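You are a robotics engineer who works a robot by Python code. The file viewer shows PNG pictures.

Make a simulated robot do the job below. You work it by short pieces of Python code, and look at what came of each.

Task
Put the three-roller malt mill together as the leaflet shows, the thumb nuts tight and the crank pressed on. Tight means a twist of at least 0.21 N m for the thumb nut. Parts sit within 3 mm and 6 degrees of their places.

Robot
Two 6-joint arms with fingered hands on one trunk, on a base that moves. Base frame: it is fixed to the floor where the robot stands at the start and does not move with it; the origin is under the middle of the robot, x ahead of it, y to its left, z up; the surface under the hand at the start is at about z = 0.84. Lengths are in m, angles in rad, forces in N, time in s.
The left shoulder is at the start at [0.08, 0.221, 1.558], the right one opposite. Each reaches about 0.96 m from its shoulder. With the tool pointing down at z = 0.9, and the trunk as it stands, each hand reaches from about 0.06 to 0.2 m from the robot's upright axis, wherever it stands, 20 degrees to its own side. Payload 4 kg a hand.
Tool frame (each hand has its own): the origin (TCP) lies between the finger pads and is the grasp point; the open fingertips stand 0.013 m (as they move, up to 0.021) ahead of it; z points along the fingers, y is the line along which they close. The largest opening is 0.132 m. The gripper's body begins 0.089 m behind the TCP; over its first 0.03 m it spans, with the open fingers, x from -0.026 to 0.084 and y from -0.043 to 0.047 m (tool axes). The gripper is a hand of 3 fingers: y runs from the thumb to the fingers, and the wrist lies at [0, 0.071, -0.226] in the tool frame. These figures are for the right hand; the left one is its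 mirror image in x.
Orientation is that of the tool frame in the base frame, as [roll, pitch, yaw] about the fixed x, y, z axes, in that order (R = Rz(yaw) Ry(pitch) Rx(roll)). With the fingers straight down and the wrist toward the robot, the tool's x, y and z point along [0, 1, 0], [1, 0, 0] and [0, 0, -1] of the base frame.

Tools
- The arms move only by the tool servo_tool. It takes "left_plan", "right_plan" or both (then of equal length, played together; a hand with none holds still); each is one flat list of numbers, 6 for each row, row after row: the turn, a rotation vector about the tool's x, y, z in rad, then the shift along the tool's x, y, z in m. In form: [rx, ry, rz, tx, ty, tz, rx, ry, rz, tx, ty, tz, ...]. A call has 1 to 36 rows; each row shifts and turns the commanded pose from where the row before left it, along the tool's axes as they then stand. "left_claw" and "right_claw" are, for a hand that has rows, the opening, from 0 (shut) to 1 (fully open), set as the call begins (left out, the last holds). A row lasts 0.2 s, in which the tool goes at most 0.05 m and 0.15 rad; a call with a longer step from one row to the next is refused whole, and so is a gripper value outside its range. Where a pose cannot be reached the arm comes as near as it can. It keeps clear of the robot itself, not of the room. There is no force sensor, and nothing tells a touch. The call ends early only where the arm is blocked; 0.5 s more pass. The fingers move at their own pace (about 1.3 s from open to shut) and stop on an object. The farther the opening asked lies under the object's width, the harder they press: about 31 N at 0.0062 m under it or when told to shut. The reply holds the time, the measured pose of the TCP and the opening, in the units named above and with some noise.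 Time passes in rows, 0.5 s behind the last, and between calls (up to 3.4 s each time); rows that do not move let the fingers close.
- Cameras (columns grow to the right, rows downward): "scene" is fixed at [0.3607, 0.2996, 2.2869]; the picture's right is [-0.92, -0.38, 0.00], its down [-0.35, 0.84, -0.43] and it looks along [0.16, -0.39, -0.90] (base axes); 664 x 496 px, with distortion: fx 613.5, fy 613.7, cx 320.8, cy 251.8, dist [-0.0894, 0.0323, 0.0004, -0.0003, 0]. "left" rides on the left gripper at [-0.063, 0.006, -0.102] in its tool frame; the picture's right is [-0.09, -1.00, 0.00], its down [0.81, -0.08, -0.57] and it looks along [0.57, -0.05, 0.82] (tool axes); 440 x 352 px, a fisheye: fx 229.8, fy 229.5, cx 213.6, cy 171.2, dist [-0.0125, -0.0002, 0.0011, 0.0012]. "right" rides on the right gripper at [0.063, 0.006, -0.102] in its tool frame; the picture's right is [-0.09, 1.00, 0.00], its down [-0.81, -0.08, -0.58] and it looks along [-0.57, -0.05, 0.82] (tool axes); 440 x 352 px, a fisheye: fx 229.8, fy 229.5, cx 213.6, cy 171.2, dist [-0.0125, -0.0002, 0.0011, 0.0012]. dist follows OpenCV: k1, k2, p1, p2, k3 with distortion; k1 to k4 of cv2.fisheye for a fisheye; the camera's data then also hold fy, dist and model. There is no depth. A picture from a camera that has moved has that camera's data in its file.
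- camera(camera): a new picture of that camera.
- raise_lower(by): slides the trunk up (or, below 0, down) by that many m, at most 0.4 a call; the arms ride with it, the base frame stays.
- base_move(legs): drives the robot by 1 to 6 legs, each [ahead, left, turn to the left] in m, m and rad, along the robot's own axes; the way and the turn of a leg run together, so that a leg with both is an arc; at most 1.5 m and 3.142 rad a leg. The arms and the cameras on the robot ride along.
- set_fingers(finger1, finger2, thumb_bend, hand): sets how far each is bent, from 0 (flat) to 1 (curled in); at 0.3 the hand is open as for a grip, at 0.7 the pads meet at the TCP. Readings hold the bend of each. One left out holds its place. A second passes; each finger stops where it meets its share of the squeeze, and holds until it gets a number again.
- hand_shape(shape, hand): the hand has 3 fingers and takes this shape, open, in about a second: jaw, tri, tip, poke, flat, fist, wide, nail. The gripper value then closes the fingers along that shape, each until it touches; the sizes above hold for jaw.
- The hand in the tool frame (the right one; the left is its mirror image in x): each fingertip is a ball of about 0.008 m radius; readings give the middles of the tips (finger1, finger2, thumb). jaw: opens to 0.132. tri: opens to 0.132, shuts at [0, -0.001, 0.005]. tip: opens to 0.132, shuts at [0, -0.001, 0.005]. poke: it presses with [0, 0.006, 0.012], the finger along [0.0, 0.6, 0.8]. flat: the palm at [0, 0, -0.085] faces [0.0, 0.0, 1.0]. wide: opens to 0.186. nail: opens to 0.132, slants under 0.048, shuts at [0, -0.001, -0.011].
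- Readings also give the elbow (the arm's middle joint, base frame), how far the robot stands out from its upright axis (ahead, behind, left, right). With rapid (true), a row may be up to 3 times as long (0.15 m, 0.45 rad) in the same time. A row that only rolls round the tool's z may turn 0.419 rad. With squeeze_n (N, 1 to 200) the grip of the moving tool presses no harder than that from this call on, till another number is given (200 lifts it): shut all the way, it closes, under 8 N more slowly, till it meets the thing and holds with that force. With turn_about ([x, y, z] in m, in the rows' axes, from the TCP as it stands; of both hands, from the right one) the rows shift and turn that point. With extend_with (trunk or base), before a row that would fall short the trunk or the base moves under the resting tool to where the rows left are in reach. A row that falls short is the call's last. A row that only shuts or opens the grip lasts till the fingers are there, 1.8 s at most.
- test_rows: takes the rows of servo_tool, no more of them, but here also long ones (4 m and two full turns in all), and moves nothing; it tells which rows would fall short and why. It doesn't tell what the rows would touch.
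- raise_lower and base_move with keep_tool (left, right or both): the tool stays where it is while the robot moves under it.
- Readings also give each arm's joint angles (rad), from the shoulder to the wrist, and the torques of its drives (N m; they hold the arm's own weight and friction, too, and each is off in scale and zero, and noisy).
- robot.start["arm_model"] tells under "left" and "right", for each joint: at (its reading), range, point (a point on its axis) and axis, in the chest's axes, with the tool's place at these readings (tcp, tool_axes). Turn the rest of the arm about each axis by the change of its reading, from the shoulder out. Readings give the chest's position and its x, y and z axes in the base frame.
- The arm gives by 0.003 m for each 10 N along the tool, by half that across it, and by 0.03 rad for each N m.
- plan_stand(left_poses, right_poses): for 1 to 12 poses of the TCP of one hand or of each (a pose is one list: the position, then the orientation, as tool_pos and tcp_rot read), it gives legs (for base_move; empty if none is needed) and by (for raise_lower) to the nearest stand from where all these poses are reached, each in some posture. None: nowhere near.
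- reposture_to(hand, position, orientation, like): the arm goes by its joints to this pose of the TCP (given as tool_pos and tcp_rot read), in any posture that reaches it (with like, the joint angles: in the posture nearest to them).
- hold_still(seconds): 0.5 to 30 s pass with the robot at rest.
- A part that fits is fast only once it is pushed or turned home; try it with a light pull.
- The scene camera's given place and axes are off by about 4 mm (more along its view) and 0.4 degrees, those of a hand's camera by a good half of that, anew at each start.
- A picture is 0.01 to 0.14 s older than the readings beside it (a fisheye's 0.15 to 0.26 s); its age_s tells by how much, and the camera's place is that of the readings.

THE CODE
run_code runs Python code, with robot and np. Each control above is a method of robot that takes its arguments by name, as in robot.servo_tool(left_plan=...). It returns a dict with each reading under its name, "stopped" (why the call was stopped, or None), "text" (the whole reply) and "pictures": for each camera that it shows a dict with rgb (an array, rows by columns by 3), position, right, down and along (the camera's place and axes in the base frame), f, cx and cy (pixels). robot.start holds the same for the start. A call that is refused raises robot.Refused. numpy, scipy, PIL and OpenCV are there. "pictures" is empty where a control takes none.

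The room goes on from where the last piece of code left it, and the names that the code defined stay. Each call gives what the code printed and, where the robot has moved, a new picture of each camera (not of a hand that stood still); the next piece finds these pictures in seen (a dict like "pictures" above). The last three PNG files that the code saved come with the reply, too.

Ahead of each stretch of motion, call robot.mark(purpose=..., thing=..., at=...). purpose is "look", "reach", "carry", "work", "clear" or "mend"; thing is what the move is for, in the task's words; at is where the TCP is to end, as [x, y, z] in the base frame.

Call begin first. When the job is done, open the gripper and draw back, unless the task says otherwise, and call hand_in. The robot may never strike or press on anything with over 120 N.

Request:
begin()

```text
The code runs in /workdir/runs/start0.
time_s: 0.0
left_tool_pos: [0.5625, -0.0802, 0.9862]
left_tcp_rot: [-3.141, -0.001, 1.572]
left_grip_width: 0.1319
left_shape: jaw
left_bend: [0.3, 0.3, 0.3]
left_fingertips: [[-0.0118, 0.0738, 0.0051], [0.0115, 0.0744, 0.0051], [0.0, -0.0751, 0.0035]]
left_joint angles: [-0.499, 0.841, 0.0, 0.471, 0.333, -1.929, 0.517]
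left_joint torques: [-1.29, 22.24, -2.33, 5.81, 0.15, -0.36, -0.09]
left_elbow: [0.3462, 0.0738, 1.3401]
right_tool_pos: [0.2133, -0.6233, 0.9411]
right_tcp_rot: [-3.139, -0.001, 1.571]
right_grip_width: 0.132
right_shape: jaw
right_bend: [0.3, 0.3, 0.3]
right_fingertips: [[0.0118, 0.0741, 0.0053], [-0.0117, 0.0739, 0.0052], [-0.0004, -0.0746, 0.0035]]
right_joint angles: [1.103, 0.188, 0.0, 1.412, -0.648, -1.887, -1.218]
right_joint torques: [0.81, 11.76, 0.39, 6.6, -0.42, -0.49, 0.07]
right_elbow: [0.1251, -0.3156, 1.1973]
trunk travel left (down, up): [-0.811, 0.029]
robot x, y, heading: [0.0012, 0.0018, 0.002]
stands out: [0.698, 0.29, 0.315, 0.675]
chest position: [0.0039, -0.0036, 1.5589]
chest axes: [[1.0, 0.0, -0.0024], [0.0, 1.0, 0.0018], [0.0024, -0.0018, 1.0]]
at 0 s; pictures: scene, right, left
```

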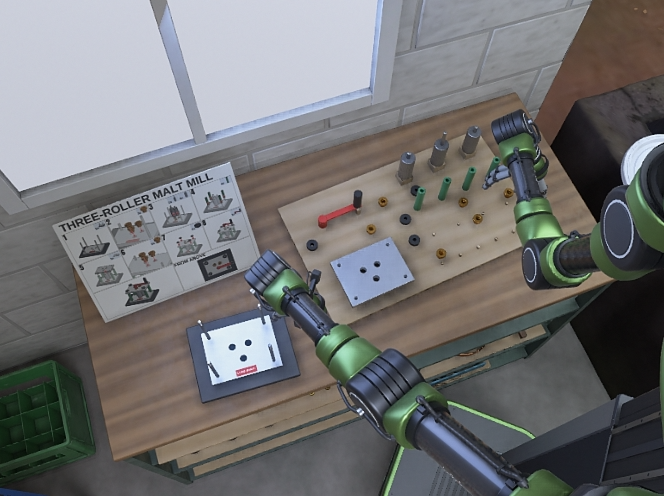

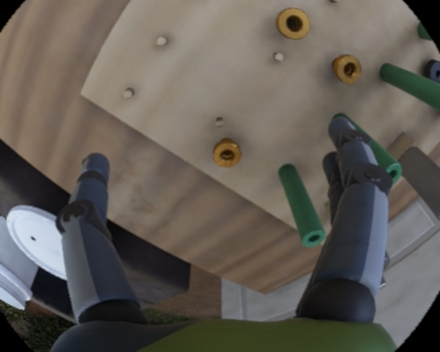

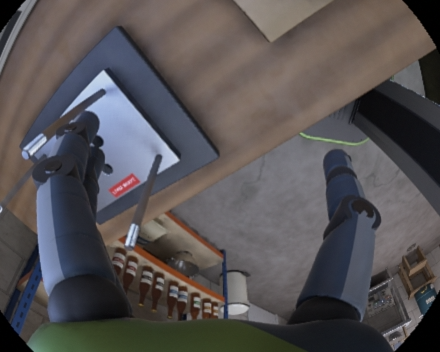

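```python
from PIL import Image
import cv2, os
print(robot.start.keys())
P=robot.start['pictures']
for k,v in P.items(): print(k,{a:(b if a!='rgb' else b.shape) for a,b in v.items()})
print(robot.start['arm_model'])
def crop(rgb,box,s,name):
    im=Image.fromarray(rgb).crop(box); im=im.resize((int(im.width*s),int(im.height*s)),Image.LANCZOS); im.save(name)
crop(P['scene']['rgb'],(40,150,280,330),5,'a.png')
crop(P['scene']['rgb'],(270,90,560,330),4,'b.png')
crop(P['scene']['rgb'],(170,280,320,420),6,'c.png')
print(os.listdir('.'))
```

```text
dict_keys(['stopped', 'text', 'time_s', 'left_tool_pos', 'left_tcp_rot', 'left_grip_width', 'left_shape', 'left_bend', 'left_fingertips', 'left_joint angles', 'left_joint torques', 'left_elbow', 'right_tool_pos', 'right_tcp_rot', 'right_grip_width', 'right_shape', 'right_bend', 'right_fingertips', 'right_joint angles', 'right_joint torques', 'right_elbow', 'trunk travel left (down, up)', 'robot x, y, heading', 'stands out', 'chest position', 'chest axes', 'pictures', 'arm_model'])
scene {'position': array([0.3607, 0.2996, 2.2869]), 'right': array([-0.9235, -0.3837,  0.    ]), 'down': array([-0.3471,  0.8353, -0.4264]), 'along': array([ 0.1636, -0.3937, -0.9046]), 'f': 613.5, 'cx': 320.8, 'cy': 251.8, 'fy': 613.7, 'dist': array([-0.0894,  0.0323,  0.0004, -0.0003,  0.    ]), 'model': 'radial', 'age_s': 0.1, 'rgb': (496, 664, 3)}
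right {'position': array([ 0.2224, -0.561 ,  1.0442]), 'right': array([ 0.9957, -0.0932, -0.0012]), 'down': array([-0.0757, -0.8158,  0.5734]), 'along': array([-0.0544, -0.5708, -0.8193]), 'f': 229.8, 'cx': 213.6, 'cy': 171.2, 'fy': 229.5, 'dist': array([-0.0125, -0.0002,  0.0011,  0.0012]), 'model': 'fisheye', 'age_s': 0.229, 'rgb': (352, 440, 3)}
left {'position': array([ 0.5682, -0.1428,  1.0872]), 'right': array([-0.9957, -0.0925,  0.0012]), 'down': array([-0.0749,  0.8145,  0.5754]), 'along': array([-0.0543,  0.5728, -0.8178]), 'f': 229.8, 'cx': 213.6, 'cy': 171.2, 'fy': 229.5, 'dist': array([-0.0125, -0.0002,  0.0011,  0.0012]), 'model': 'fisheye', 'age_s': 0.224, 'rgb': (352, 440, 3)}
{'left': {'at': [-0.49864, 0.84212, 0.0, 0.47194, 0.33423, -1.92859, 0.51609], 'range': [[-1.8675, 1.8675], [-1.15192, 2.16421], [0.0, 0.0], [0.03491, 2.56563], [-2.86234, 2.86234], [-2.00713, 2.00713], [-3.00197, 3.00197]], 'point': [[0.0761, 0.2238, 0.1035], [0.0763, 0.2236, -0.0001], [0.1502, 0.1833, -0.0747], [0.3447, 0.0773, -0.2206], [0.4294, 0.0312, -0.2848], [0.6271, -0.0765, -0.3432], [0.5823, -0.0766, -0.397]], 'axis': [[-0.0024, 0.0018, 1.0], [-0.4782, -0.8782, 0.0004], [0.0, 0.0, 0.0], [-0.4782, -0.8782, 0.0004], [-0.85, 0.463, 0.2512], [-0.3794, -0.8689, 0.3179], [0.64, 0.0017, 0.7684]], 'slides': [False, False, False, False, False, False, False], 'tcp': [0.5572, -0.077, -0.5691], 'tool_axes': [[0.0002, 1.0, -0.0024], [1.0, -0.0002, 0.0036], [0.0036, -0.0024, -1.0]]}, 'right': {'at': [1.10305, 0.1878, 0.0, 1.4111, -0.64699, -1.88635, -1.21841], 'range': [[-1.8675, 1.8675], [-1.15192, 2.16421], [0.0, 0.0], [0.03491, 2.56563], [-2.86234, 2.86234], [-2.00713, 2.00713], [-3.00197, 3.00197]], 'point': [[0.0761, -0.2179, 0.1043], [0.0763, -0.218, 0.0007], [0.0861, -0.237, -0.1098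], [0.1255, -0.3144, -0.3603], [0.1754, -0.4131, -0.3949], [0.2802, -0.6206, -0.3877], [0.2354, -0.6207, -0.4415]], 'axis': [[0.0024, -0.0018, -1.0], [-0.8926, -0.4509, -0.0013], [0.0, 0.0, 0.0], [-0.8926, -0.4509, -0.0013], [0.4506, -0.8922, 0.0307], [-0.7212, -0.3436, 0.6015], [-0.6399, -0.0019, -0.7684]], 'slides': [False, False, False, False, False, False, False], 'tcp': [0.2104, -0.6212, -0.6136], 'tool_axes': [[0.0001, 1.0, -0.0026], [1.0, -0.0001, 0.0037], [0.0037, -0.0026, -1.0]]}}
['now.json', '.link', '.new', 'a.png', '.mark', 'c.png', '.shown', 'printed.txt', 'pics', 'b.png']
at 0 s; pictures: a.png, b.png, c.png
```

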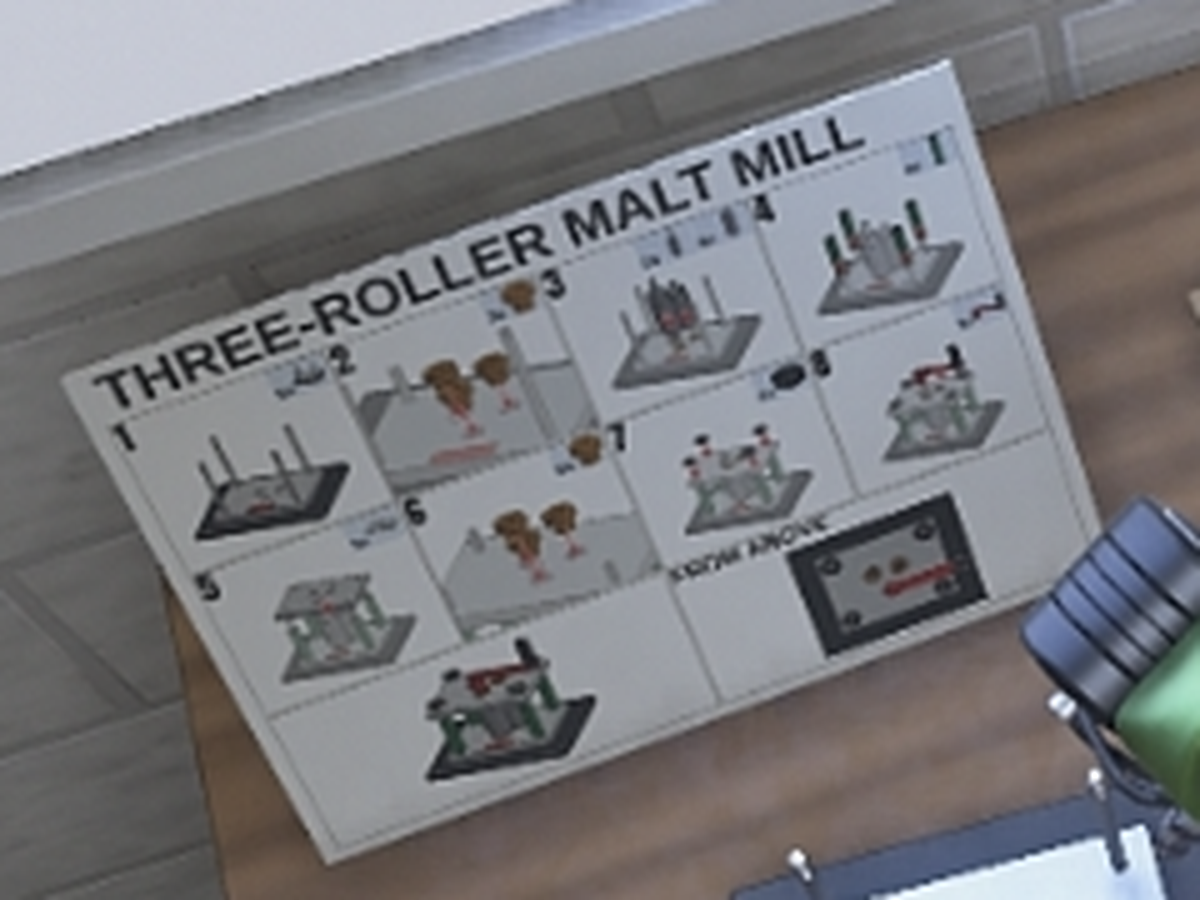

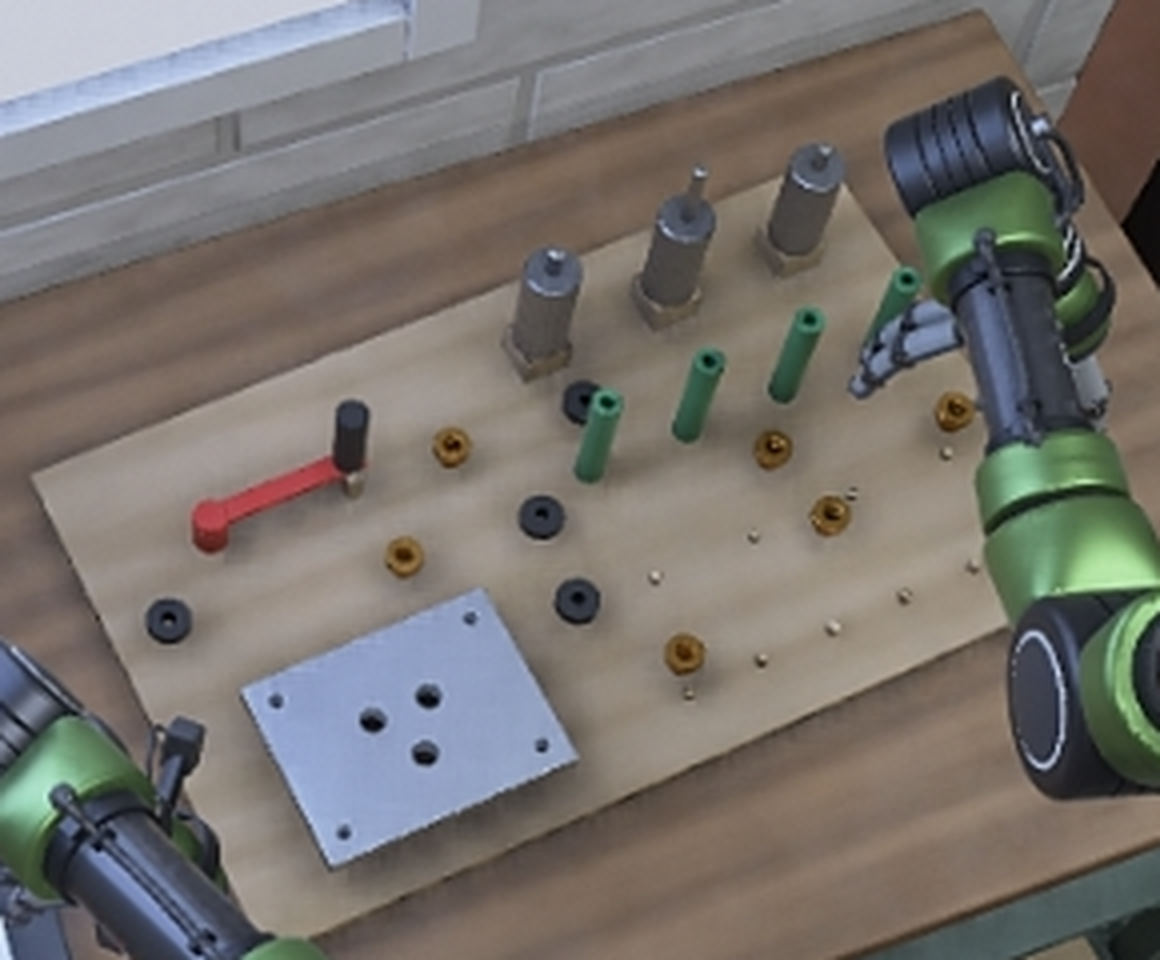

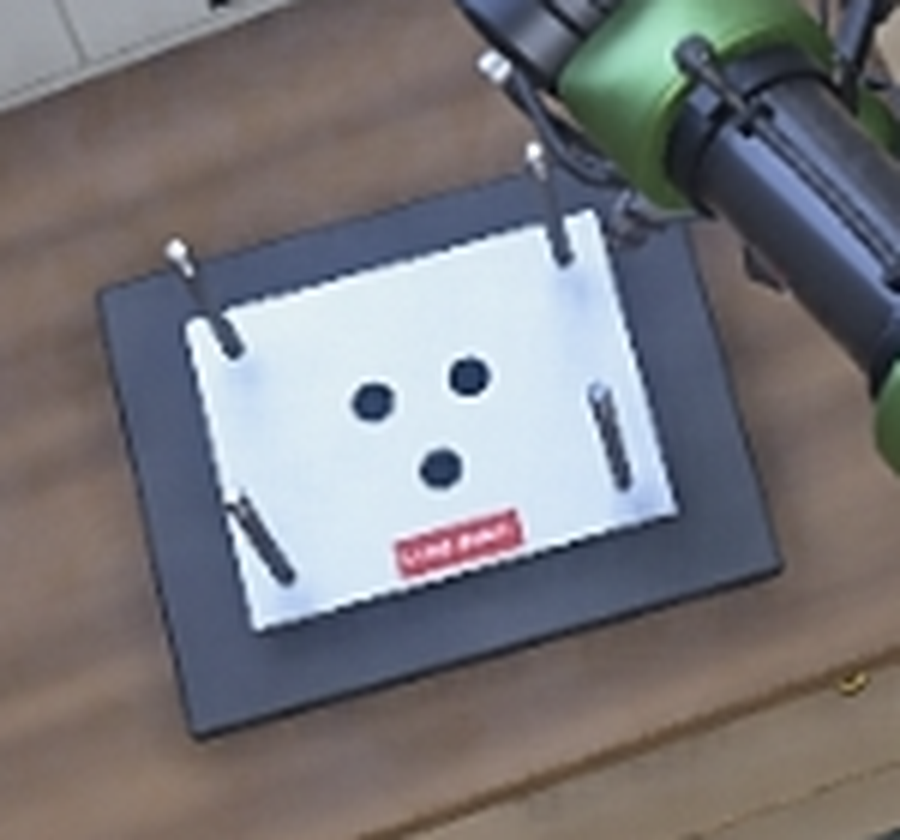

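```python
lib = r'''
import numpy as np, cv2
from PIL import Image, ImageDraw
from scipy.spatial.transform import Rotation as Rot
np.set_printoptions(precision=4, suppress=True, linewidth=150)
def Kof(c): return np.array([[c['f'],0,c['cx']],[0,c.get('fy',c['f']),c['cy']],[0,0,1.]])
def Rof(c):
    R=np.array([c['right'],c['down'],c['along']]).T
    u,s,vt=np.linalg.svd(R); return u@vt
def proj(c,X):
    X=np.asarray(X,float); sh=X.shape[:-1]
    Y=(X.reshape(-1,3)-c['position'])@Rof(c)
    K=Kof(c); d=np.array(c['dist'],float)
    if c['model']=='fisheye':
        r=np.hypot(Y[:,0],Y[:,1])+1e-12; th=np.arctan2(r,Y[:,2])
        td=th*(1+d[0]*th**2+d[1]*th**4+d[2]*th**6+d[3]*th**8)
        x=Y[:,0]/r*td; y=Y[:,1]/r*td
    else:
        a=Y[:,0]/Y[:,2]; b=Y[:,1]/Y[:,2]; r2=a*a+b*b
        k=1+d[0]*r2+d[1]*r2**2+d[4]*r2**3
        x=a*k+2*d[2]*a*b+d[3]*(r2+2*a*a); y=b*k+d[2]*(r2+2*b*b)+2*d[3]*a*b
    return np.stack([K[0,0]*x+K[0,2],K[1,1]*y+K[1,2]],-1).reshape(sh+(2,))
def ray(c,uv):
    uv=np.asarray(uv,float); sh=uv.shape[:-1]; uv=uv.reshape(-1,2); K=Kof(c); d=np.array(c['dist'],float)
    if c['model']=='fisheye':
        x=(uv[:,0]-K[0,2])/K[0,0]; y=(uv[:,1]-K[1,2])/K[1,1]; td=np.hypot(x,y)+1e-12; th=td.copy()
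        for i in range(20): th=td/(1+d[0]*th**2+d[1]*th**4+d[2]*th**6+d[3]*th**8)
        v=np.stack([np.sin(th)*x/td,np.sin(th)*y/td,np.cos(th)],-1)
    else:
        n=cv2.undistortPoints(uv.reshape(-1,1,2),K,d).reshape(-1,2); v=np.c_[n,np.ones(len(n))]
        v/=np.linalg.norm(v,axis=1,keepdims=True)
    return (v@Rof(c).T).reshape(sh+(3,))
def onz(c,uv,z):
    v=ray(c,uv); t=(z-c['position'][2])/v[...,2]
    return c['position']+v*np.asarray(t)[...,None]
def tri(obs):
    A=np.zeros((3,3)); b=np.zeros(3)
    for c,uv in obs:
        v=ray(c,uv); M=np.eye(3)-np.outer(v,v); A+=M; b+=M@c['position']
    X=np.linalg.solve(A,b)
    return X,[np.round(proj(c,X)-np.array(uv),1) for c,uv in obs]
def crop(rgb,box,s,name=None,grid=0):
    im=Image.fromarray(np.clip(rgb,0,255).astype(np.uint8)).crop(box); im=im.resize((int(im.width*s),int(im.height*s)),Image.BICUBIC)
    if grid:
        d=ImageDraw.Draw(im)
        for x in range((box[0]//grid+1)*grid,box[2],grid):
            X=(x+.5-box[0])*s; d.line([X,0,X,6],fill=(255,255,0)); d.text((X+2,6),str(x),fill=(255,255,0))
        for y in range((box[1]//grid+1)*grid,box[3],grid):
            Y=(y+.5-box[1])*s; d.line([0,Y,6,Y],fill=(255,255,0)); d.text((8,Y-5),str(y),fill=(255,255,0))
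    if name: im.save(name)
    return im
def warp(c,O,U,V,w,h,rgb=None):
    jj,ii=np.meshgrid(np.arange(w),np.arange(h))
    X=np.asarray(O)+jj[...,None]*np.asarray(U)+ii[...,None]*np.asarray(V)
    uv=proj(c,X).astype(np.float32)
    im=c['rgb'] if rgb is None else rgb
    return np.clip(cv2.remap(im.astype(np.float32),uv[...,0],uv[...,1],cv2.INTER_CUBIC),0,255).astype(np.uint8)
'''
open('lib.py','w').write(lib); exec(lib)
def avg(cam,n=8):
    L=[robot.camera(camera=cam)['pictures'][cam] for i in range(n)]
    c=dict(L[-1]); c['rgb']=np.mean([l['rgb'].astype(float) for l in L],0)
    for k in ['position','right','down','along']: c[k]=np.mean([l[k] for l in L],0)
    return c
S0=avg('scene',16); R0=avg('right',6); L0=avg('left',6)
for n,uv in dict(tfl=(113,459),tfr=(612,283),tbr=(516,93),base=(243,358),plate=(372,272),leafBL=(106,322),leafBR=(265,270),tray1=(278,209),tray2=(480,136)).items(): print(n,onz(S0,uv,0.84))
im=warp(S0,[1.1,-0.9,0.84],[-0.001,0,0],[0,0.001,0],1100,1200); Image.fromarray(im).save('a.png')
# leaflet homography
src=np.float32([[52,225],[229.5,162],[265,269],[106,322.5]]); dst=np.float32([[0,0],[1400,0],[1400,990],[0,990]])
H=cv2.getPerspectiveTransform(src,dst)
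lf=cv2.warpPerspective(S0['rgb'].astype(np.float32),H,(1400,990),flags=cv2.INTER_LANCZOS4)
lf=lf+1.0*(lf-cv2.GaussianBlur(lf,(0,0),7))
Image.fromarray(np.clip(lf*1.3,0,255).astype(np.uint8)).save('b.png')
```

```text
tfl [0.8602 0.3355 0.84  ]
tfr [-0.1101 -0.5378  0.84  ]
tbr [ 0.2812 -1.0462  0.84  ]
base [0.6872 0.0042 0.84  ]
plate [ 0.4789 -0.3277  0.84  ]
leafBL [1.044 0.055 0.84 ]
leafBR [ 0.7351 -0.2273  0.84  ]
tray1 [ 0.778  -0.4037  0.84  ]
tray2 [ 0.3393 -0.8486  0.84  ]
at 0 s; pictures: a.png, b.png
```

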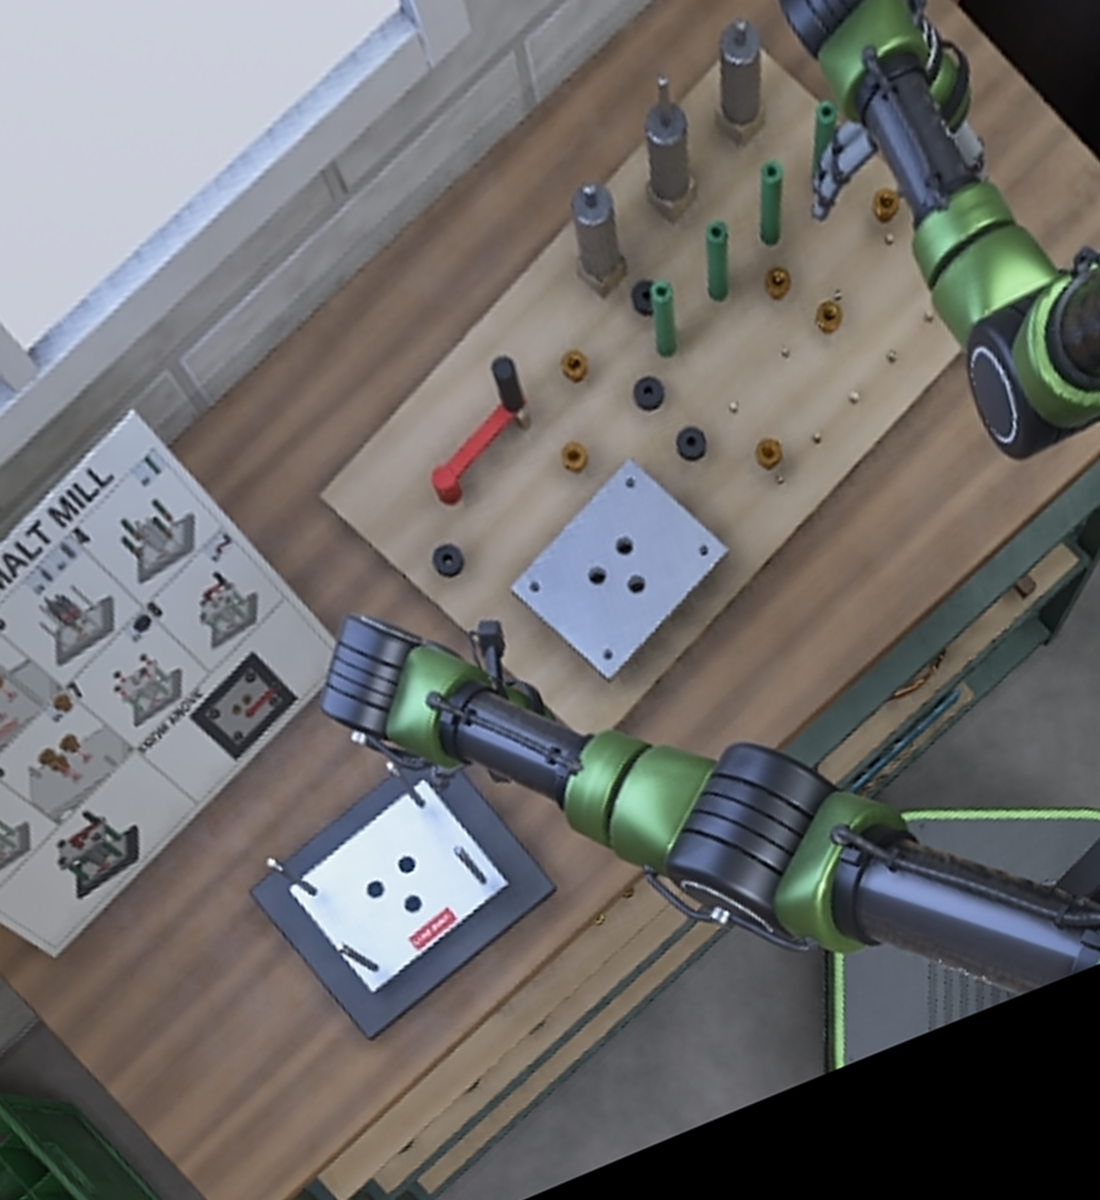

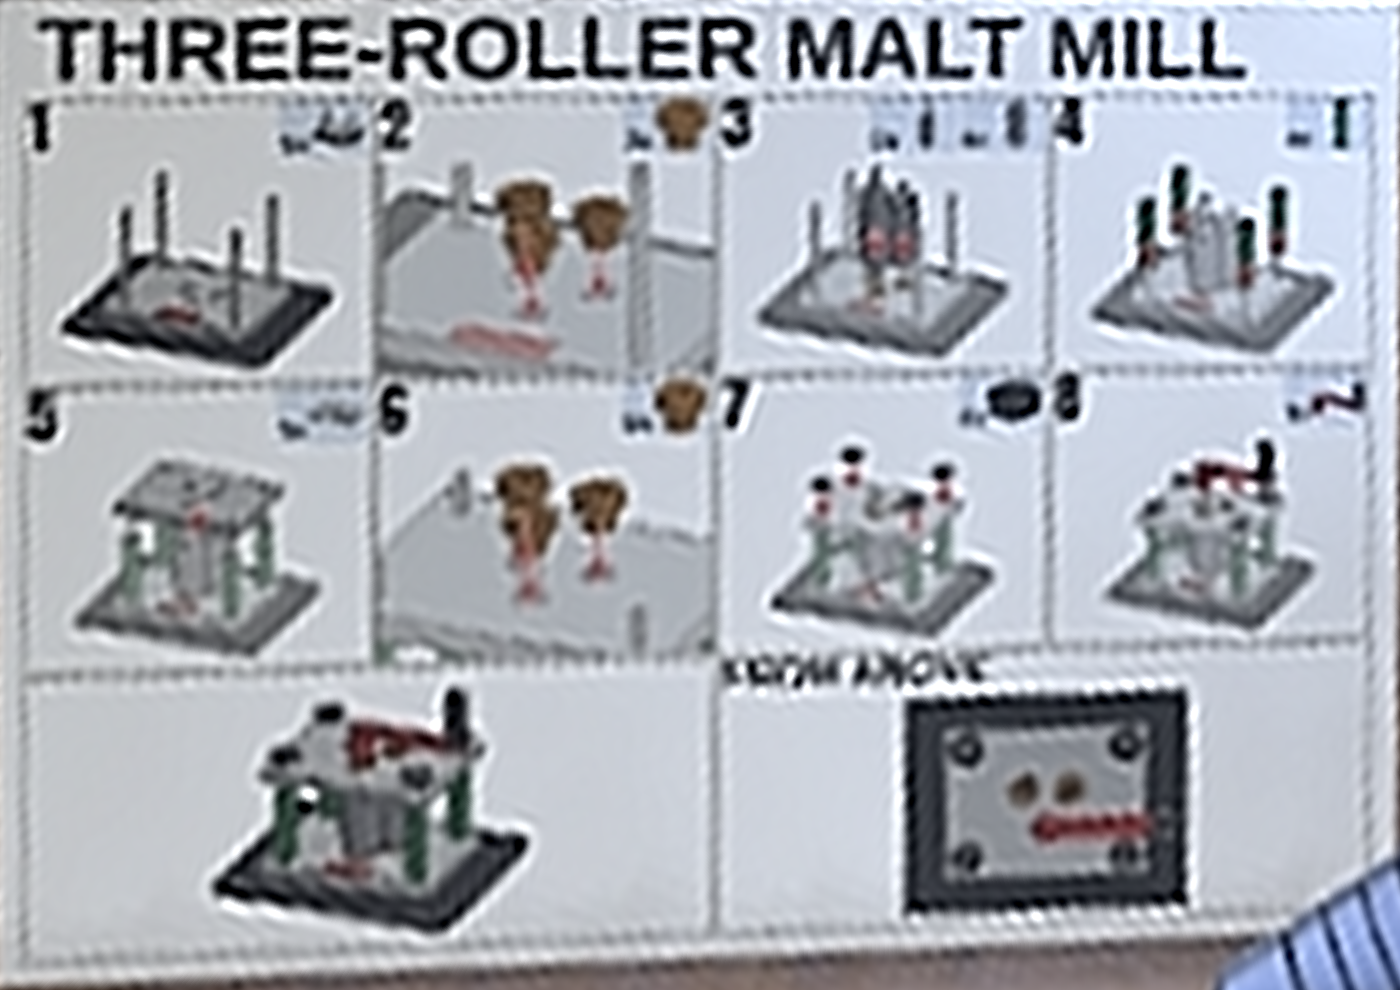

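```python
crop(R0['rgb'],(180,0,440,260),4.5,'a.png',20)
crop(L0['rgb'],(0,20,240,260),4.5,'b.png',20)
crop(S0['rgb'],(295,115,525,315),6,'c.png',10)
```

```text
at 0 s; pictures: a.png, b.png, c.png
```

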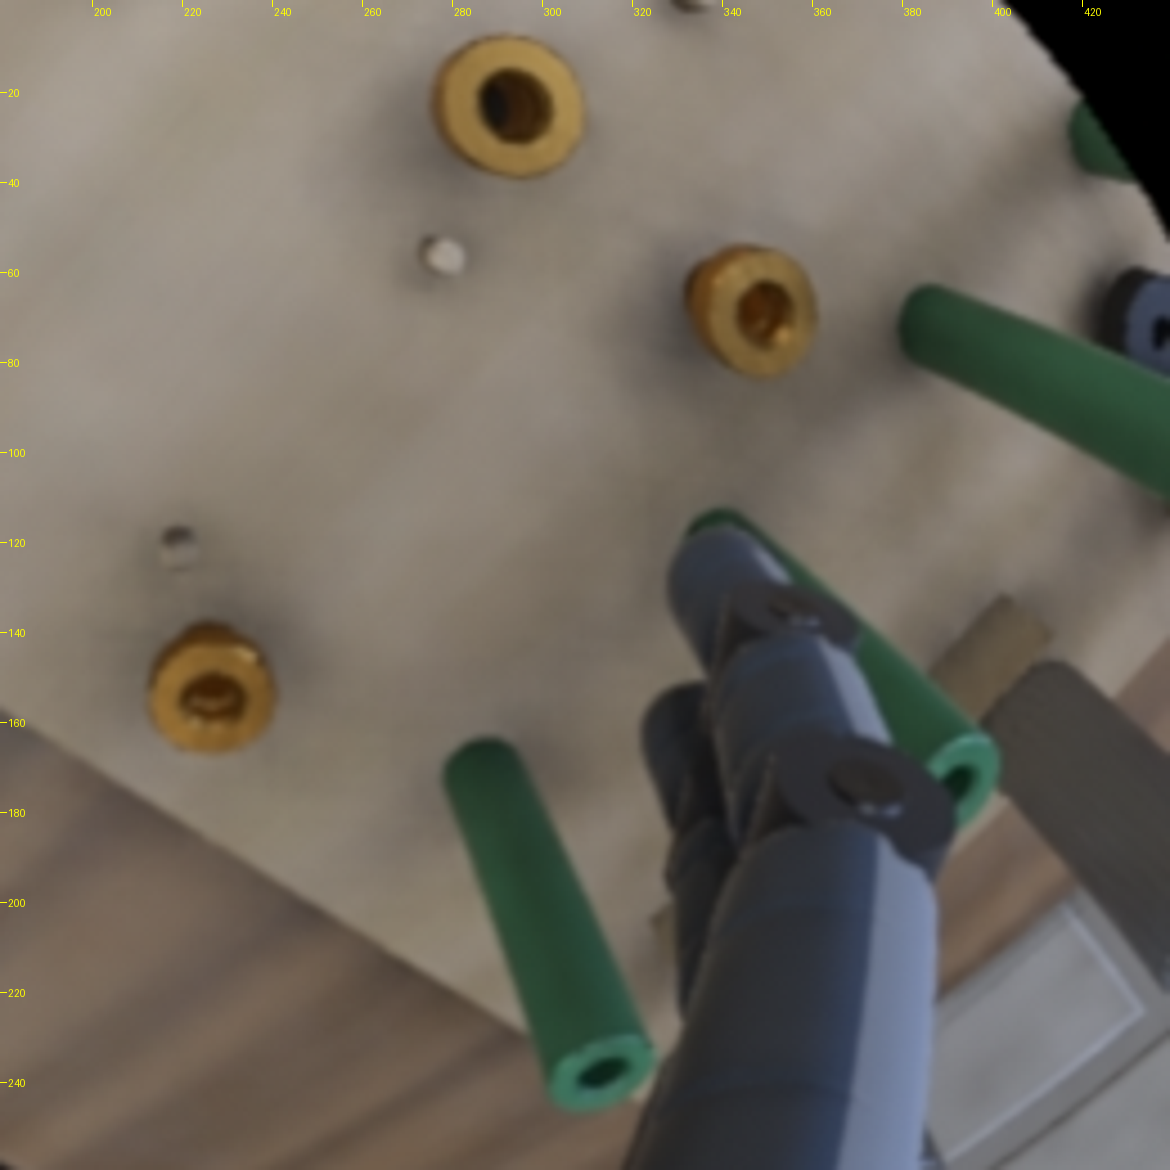

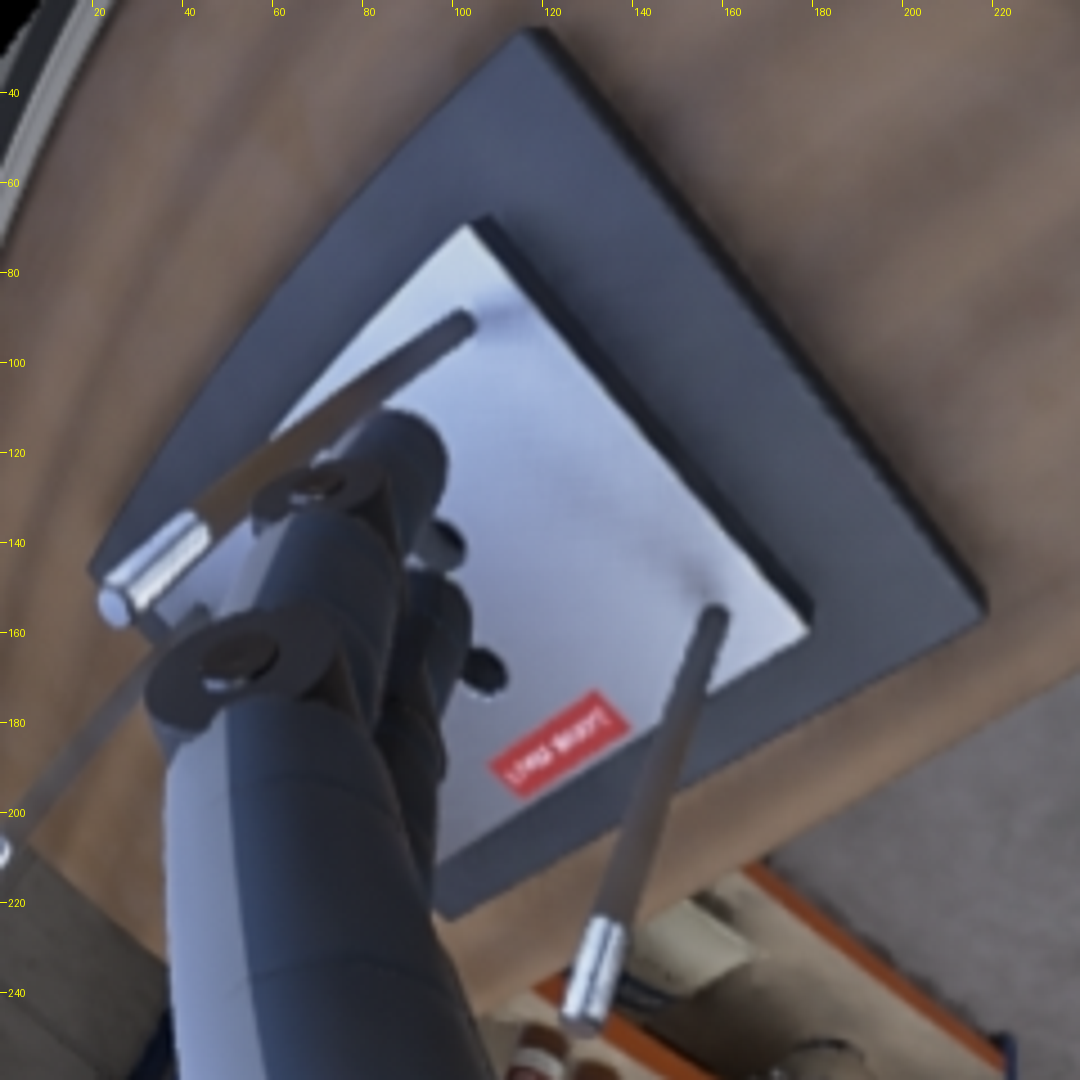

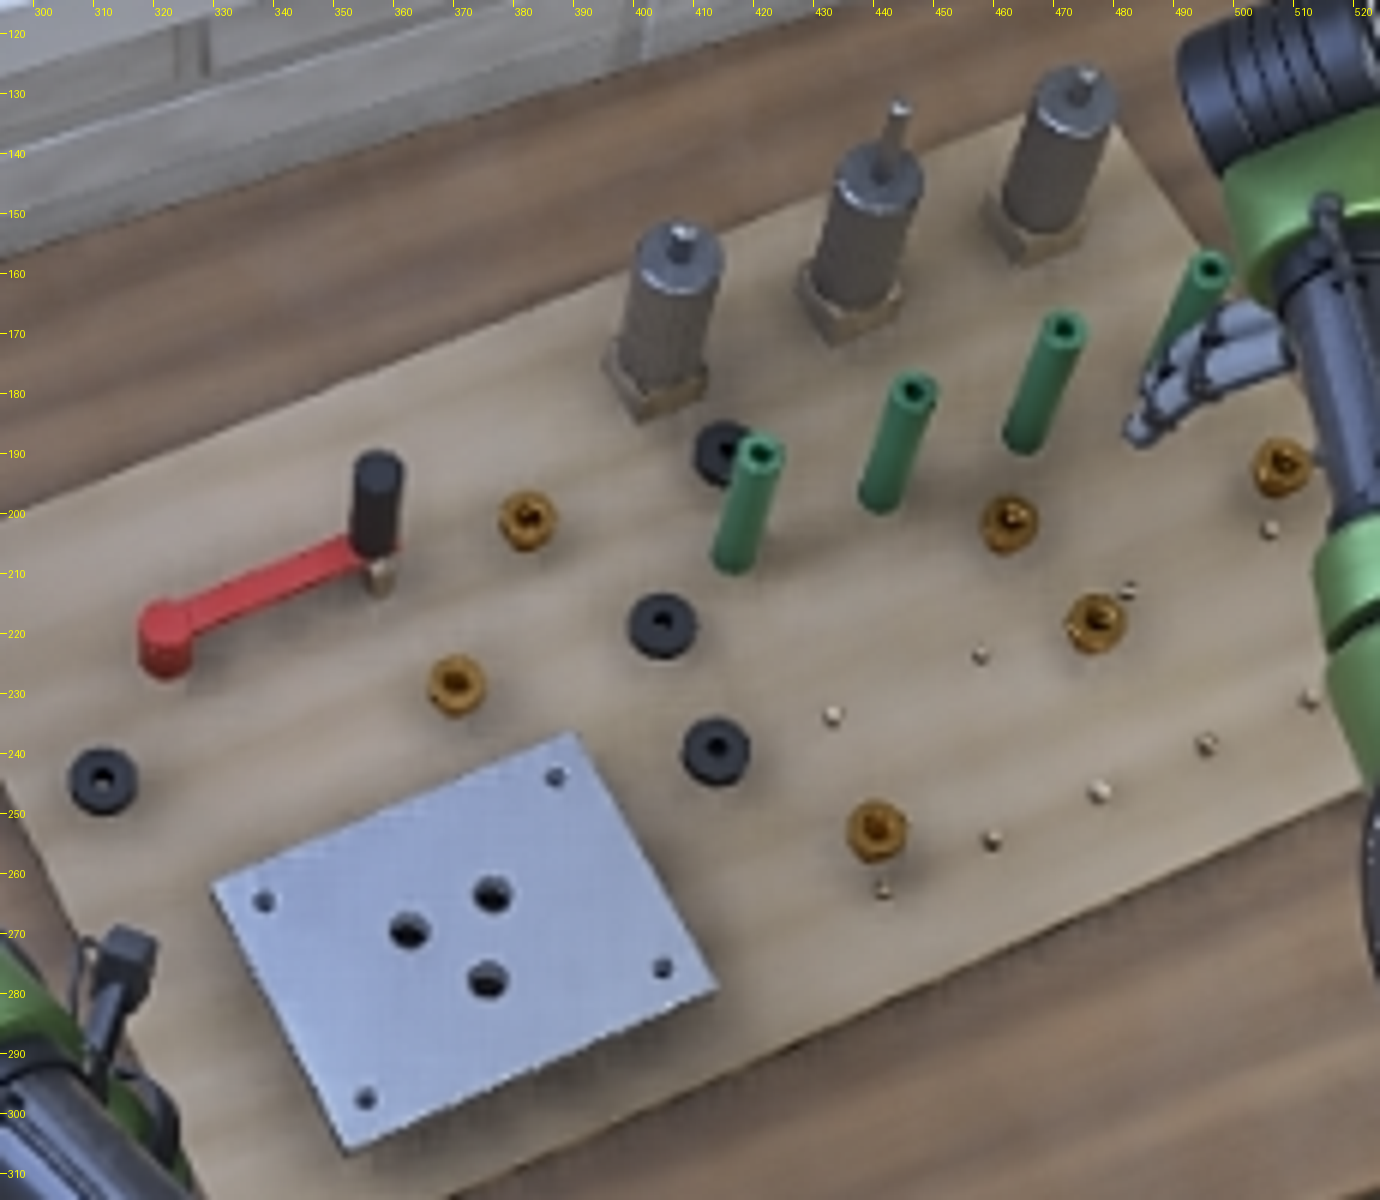

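```python
crop(S0['rgb'],(180,295,305,410),10,'a.png',5)
for n,s,r in [('bushA',(477,217.8),(293,23)),('bushB',(462.6,201.2),(348,69)),('bushC',(507.6,191.8),(226.7,154)),('sl4top',(496,159),(313,237.5)),('sl3top',(471.6,169),(393,172)),('peg',(506,202.5),(219,122))]:
    print(n,tri([(S0,s),(R0,r)]))
```

```text
bushA (array([ 0.2754, -0.5559,  0.8879]), [array([0., 0.]), array([0.2, 0.1])])
bushB (array([ 0.3237, -0.5889,  0.8849]), [array([0.2, 0.8]), array([1.6, 2.3])])
bushC (array([ 0.225 , -0.6261,  0.9393]), [array([0.3, 1. ]), array([3.2, 3.8])])
sl4top (array([ 0.2843, -0.7069,  0.9431]), [array([-1.6,  1.1]), array([-3.3,  5.5])])
sl3top (array([ 0.333 , -0.644 ,  0.9511]), [array([-0.9,  1.9]), array([-0. ,  8.3])])
peg (array([ 0.2195, -0.6181,  0.907 ]), [array([-0.3, -0.2]), array([-1.3, -0.4])])
at 0 s; pictures: a.png
```

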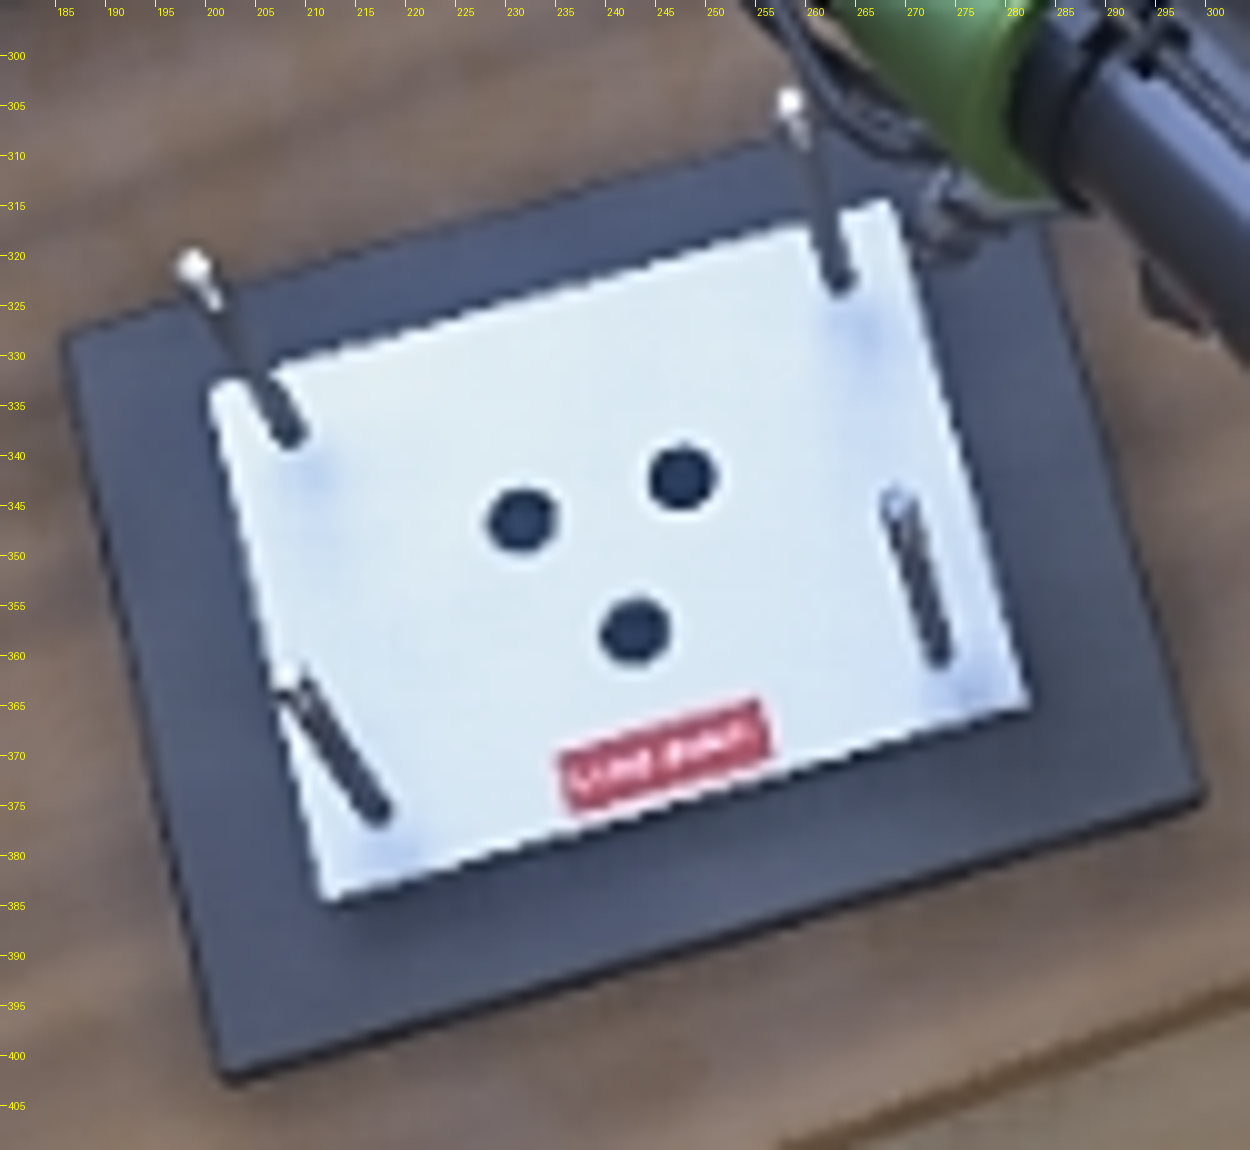

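```python
for n,s,l in [('plateBR',(268.2,314.3),(103.5,69)),('plateFR',(282.4,365),(179.5,159.7)),('baseFR',(300,373.3),(218,156)),('rodBRtop',(258.5,304.6),(24.8,154.5)),('rodFRtop',(269,344.6),(128.5,246.5)),('rodBRfoot',(263.4,322.6),(102.5,91)),('rodFRfoot',(273.3,359.8),(158.5,156)),('holeF',(243,357.7),(107,168.5)),('baseFL',(201.5,402),(99,224)),('baseBL',(185.5,328.3),(19,146))]:
    print(n,tri([(S0,s),(L0,l)]))
for z in (0.85,0.86,0.87):
  print(z)
  for n,s,r in [('bushA',(477,217.8),(293,23)),('bushB',(462.6,201.2),(348,69)),('bushC',(507.6,191.8),(226.7,154)),('peg',(506,202.5),(219,122))]:
    print(n,onz(S0,s,z),onz(R0,r,z))
```

```text
plateBR (array([ 0.6671, -0.1075,  0.8857]), [array([0.1, 0.1]), array([-0.3, -0.1])])
plateFR (array([ 0.5894, -0.0085,  0.8779]), [array([-1.3, -0.5]), array([ 2.9, -0.1])])
baseFR (array([ 0.5463, -0.0086,  0.8629]), [array([-1.8, -0.3]), array([ 3.6, -0.6])])
rodBRtop (array([ 0.6705, -0.0855,  1.0022]), [array([0.2, 0.5]), array([-1.6, -0.8])])
rodFRtop (array([ 0.6134, -0.0126,  0.9988]), [array([-0.5, -0.4]), array([1.8, 0.1])])
rodBRfoot (array([ 0.67  , -0.0849,  0.8838]), [array([-0.1, -0.1]), array([0.3, 0.1])])
rodFRfoot (array([ 0.6131, -0.0117,  0.879 ]), [array([-0.9, -0.5]), array([2.1, 0. ])])
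holeF (array([0.6798, 0.0111, 0.8787]), [array([-0.3, -0.3]), array([0.8, 0.1])])
baseFL (array([0.7291, 0.1399, 0.86  ]), [array([-0.7, -0.7]), array([1.4, 0.2])])
baseBL (array([ 0.844 , -0.0039,  0.8616]), [array([0., 0.]), array([-0., -0.])])
0.85
bushA [ 0.2732 -0.5791  0.85  ] [ 0.2881 -0.5546  0.85  ]
bushB [ 0.3239 -0.6132  0.85  ] [ 0.3438 -0.593   0.85  ]
bushC [ 0.2175 -0.6902  0.85  ] [ 0.2242 -0.6769  0.85  ]
peg [ 0.2128 -0.6556  0.85  ] [ 0.2195 -0.6423  0.85  ]
0.86
bushA [ 0.2738 -0.573   0.86  ] [ 0.2847 -0.5549  0.86  ]
bushB [ 0.3242 -0.6069  0.86  ] [ 0.3375 -0.5913  0.86  ]
bushC [ 0.2185 -0.6833  0.86  ] [ 0.2242 -0.6709  0.86  ]
peg [ 0.2139 -0.6489  0.86  ] [ 0.2196 -0.6381  0.86  ]
0.87
bushA [ 0.2744 -0.5669  0.87  ] [ 0.2813 -0.5552  0.87  ]
bushB [ 0.3244 -0.6005  0.87  ] [ 0.3313 -0.5897  0.87  ]
bushC [ 0.2195 -0.6764  0.87  ] [ 0.2241 -0.665   0.87  ]
peg [ 0.2149 -0.6423  0.87  ] [ 0.2198 -0.6339  0.87  ]
at 0 s; pictures: none, as the robot has not moved
```

```python
rs=[robot.camera(camera='right') for i in range(10)]
print(rs[0].keys()); print(rs[0]['text'])
print(np.std([r['pictures']['right']['position'] for r in rs],0), np.std([r['pictures']['right']['along'] for r in rs],0))
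print(np.std([r['pictures']['right']['rgb'].astype(float) for r in rs],0).mean())
lib2=r'''
from scipy.optimize import least_squares
AM=robot.start['arm_model']
def fk(h,q):
    m=AM[h]; R=np.eye(3); t=np.zeros(3); pts=[]
    for i in range(7):
        a=np.array(m['axis'][i]); p=np.array(m['point'][i]); pts.append(R@p+t)
        if np.linalg.norm(a)<.5: continue
        Ri=Rot.from_rotvec(a/np.linalg.norm(a)*(q[i]-m['at'][i])).as_matrix()
        t=t+R@(p-Ri@p); R=R@Ri
    return R@np.array(m['tcp'])+t, R@np.array(m['tool_axes']).T, np.array(pts)
IDX=[0,1,3,4,5,6]
def ik(h,p,R,cz,q0,cxy=(0.002,0.0)):
    rg=np.array(AM[h]['range']); off=np.array([cxy[0],cxy[1],cz])
    def f(x):
        q=np.zeros(7); q[IDX]=x; pp,RR,_=fk(h,q)
        return np.r_[pp+off-p,0.3*Rot.from_matrix(RR@R.T).as_rotvec()]
    x0=np.clip(np.array(q0)[IDX],rg[IDX,0]+1e-3,rg[IDX,1]-1e-3)
    s=least_squares(f,x0,bounds=(rg[IDX,0],rg[IDX,1]),max_nfev=60)
    q=np.zeros(7); q[IDX]=s.x
    return q,np.linalg.norm(s.fun),fk(h,q)[2]+off
def Rdown(az):
    "tool z down, tool y at azimuth az (deg)"
    a=np.radians(az); y=np.array([np.cos(a),np.sin(a),0]); z=np.array([0,0,-1.]); return np.array([np.cross(y,z),y,z]).T
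def aik(h,p,R,cz,cxy=(0.002,0.0)):
    "quick check: elbow and wrist pitch"
    sh=np.array(AM[h]['point'][1])+np.array([cxy[0],cxy[1],cz]); w=np.array(p)+R@np.array([0,0.071,-0.226])
    d=w-sh; D=np.linalg.norm(d); a,b=0.3770,0.3442
    if D>a+b-0.002: return None
    hd=np.array([d[0],d[1],0]); hd/=np.linalg.norm(hd)
    el=np.arcsin(d[2]/D)-np.arccos((a*a+D*D-b*b)/(2*a*D))
    e=sh+a*(hd*np.cos(el)+np.array([0,0,np.sin(el)])); f=(w-e)/b
    ax=R@np.array([0,-0.643,0.766])
    return dict(D=D,elbow=e,pitch=np.arccos(f@ax),az=np.degrees(np.arctan2(d[1],d[0])))
'''
open('lib2.py','w').write(lib2); exec(lib2)
T=dict(mill_lo=(0.69,0.0,0.89),mill_hi=(0.69,0.0,1.09),rodfar=(0.77,0.0,1.0),rodL=(0.71,0.075,1.0),bushC=(0.222,-0.675,0.87),bush1=(0.527,-0.435,0.87),roller3=(0.36,-0.76,0.93),roller3h=(0.36,-0.76,1.05),plate=(0.48,-0.31,0.88),nut=(0.65,-0.33,0.86))
for cz in (1.559,1.45,1.38):
    print('cz',cz)
    for n,p in T.items():
        s=''
        for az in range(-180,180,15):
            r=aik('right',p,Rdown(az),cz)
            s+= ' ' if r is None else ('#' if r['pitch']<1.97 else '.')
        print('%9s'%n,'|'+s+'|')
```

```text
dict_keys(['stopped', 'text', 'taken', 'pictures'])
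taken
[0. 0. 0.] [0. 0. 0.]
2.9959128795547234
cz 1.559
  mill_lo |                        |
  mill_hi |#########         ######|
   rodfar |                        |
     rodL |####                    |
    bushC |####### ################|
    bush1 |########      ##########|
  roller3 |#              #########|
 roller3h |#####      #############|
    plate |########################|
      nut |###                 ####|
cz 1.45
  mill_lo |#######              ###|
  mill_hi |#########..     ..######|
   rodfar |#####                 ##|
     rodL |#######              ###|
    bushC |####.......#############|
    bush1 |########......##########|
  roller3 |#####       ############|
 roller3h |####.........###########|
    plate |#######.........########|
      nut |########        ########|
cz 1.38
  mill_lo |#########          #####|
  mill_hi |########....   ....#####|
   rodfar |######               ###|
     rodL |########            ####|
    bushC |###..........###########|
    bush1 |######.........#########|
  roller3 |#####.......############|
 roller3h |###...........##########|
    plate |######...........#######|
      nut |########################|
at 0 s; pictures: none, as the robot has not moved
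```

```python
U=np.array([0.743,0.669,0]); N=np.array([0.669,-0.743,0])
T=dict(mill_lo=(0.685,0.0,0.89),mill_hi=(0.685,0.0,1.1),BR=(0.668,-0.085,1.0),FR=(0.611,-0.012,1.0),FL=(0.715,0.068,1.0),BL=(0.771,-0.004,1.0),BLh=(0.771,-0.004,1.1),bushC=(0.222,-0.675,0.87),bush1=(0.527,-0.435,0.87),roller3=(0.36,-0.76,0.93),roller3h=(0.36,-0.76,1.08),plate=(0.48,-0.31,0.88),nut=(0.65,-0.33,0.86))
for sh in (0.15,0.2):
  for cz in (1.559,1.48,1.42):
    print('shift',sh,'cz',cz,'  az -180..165')
    for n,p in T.items():
        s=''
        for az in range(-180,180,15):
            r=aik('right',p,Rdown(az),cz,cxy=sh*U[:2])
            s+= ' ' if r is None else ('#' if r['pitch']<1.97 else '.')
        print('%9s'%n,'|'+s+'|')
print(tri([(S0,(412,405)),(L0,(362,143))]))
for z in (0.1,0.2,0.3): print(onz(S0,(412,405),z),onz(S0,(385,495),z),onz(S0,(535,437),z),onz(L0,(300,134),z),onz(L0,(360,143),z))
crop(S0['rgb'],(100,270,664,496),2.5,'a.png',20)
```

```text
shift 0.15 cz 1.559   az -180..165
  mill_lo |###########     ########|
  mill_hi |########...........#####|
       BR |#########........#######|
       FR |#########.........######|
       FL |########################|
       BL |##########       #######|
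      BLh |#########........#######|
    bushC |             ###########|
    bush1 |########################|
  roller3 |                   #    |
 roller3h |##           ###########|
    plate |#########...############|
      nut |######         #########|
shift 0.15 cz 1.48   az -180..165
  mill_lo |###########.....########|
  mill_hi |#######.............####|
       BR |#######...........######|
       FR |########...........#####|
       FL |#########.........######|
       BL |##########.......#######|
      BLh |########...........#####|
    bushC |###       ##############|
    bush1 |#######.....############|
  roller3 |               #########|
 roller3h |###         ############|
    plate |######........##########|
      nut |########################|
shift 0.15 cz 1.42   az -180..165
  mill_lo |#########.........######|
  mill_hi |######...............###|
       BR |#######............#####|
       FR |#######.............####|
       FL |########...........#####|
       BL |########..........######|
      BLh |#######............#####|
    bushC |#####....###############|
    bush1 |#####.........##########|
  roller3 |#             ##########|
 roller3h |####       #############|
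    plate |#####..........#########|
      nut |#######.......##########|
shift 0.2 cz 1.559   az -180..165
  mill_lo |########################|
  mill_hi |########...........#####|
       BR |########.........#######|
       FR |#########.........######|
       FL |##########.......#######|
       BL |###########....#########|
      BLh |########..........######|
    bushC |               #######  |
    bush1 |########################|
  roller3 |                        |
 roller3h |              ##########|
    plate |########....############|
      nut |#######       ##########|
shift 0.2 cz 1.48   az -180..165
  mill_lo |##########.......#######|
  mill_hi |######..............####|
       BR |#######...........######|
       FR |#######............#####|
       FL |#########..........#####|
       BL |#########.........######|
      BLh |#######............#####|
    bushC |#           ############|
    bush1 |######......############|
  roller3 |                ######  |
 roller3h |##           ###########|
    plate |######........##########|
      nut |#########...############|
shift 0.2 cz 1.42   az -180..165
  mill_lo |#########.........######|
  mill_hi |######...............###|
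       BR |######.............#####|
       FR |#######.............####|
       FL |########...........#####|
       BL |########..........######|
      BLh |######..............####|
    bushC |###       ##############|
    bush1 |#####.........##########|
  roller3 |               #########|
 roller3h |##          ############|
    plate |#####..........#########|
      nut |#######.......##########|
(array([ 0.2854, -0.0351,  0.7938]), [array([-9.2,  5.6]), array([12.1, -7.2])])
[ 0.2267 -0.2217  0.1   ] [0.2103 0.0989 0.1   ] [-0.2126 -0.2781  0.1   ] [0.0952 0.2834 0.1   ] [-0.2983  0.2802  0.1   ]
[ 0.2329 -0.1978  0.2   ] [0.2172 0.1081 0.2   ] [-0.1864 -0.2516  0.2   ] [0.1431 0.2402 0.2   ] [-0.2105  0.2373  0.2   ]
[ 0.239 -0.174  0.3  ] [0.2241 0.1173 0.3   ] [-0.1602 -0.2252  0.3   ] [0.1911 0.197  0.3   ] [-0.1228  0.1945  0.3   ]
at 0 s; pictures: a.png
```

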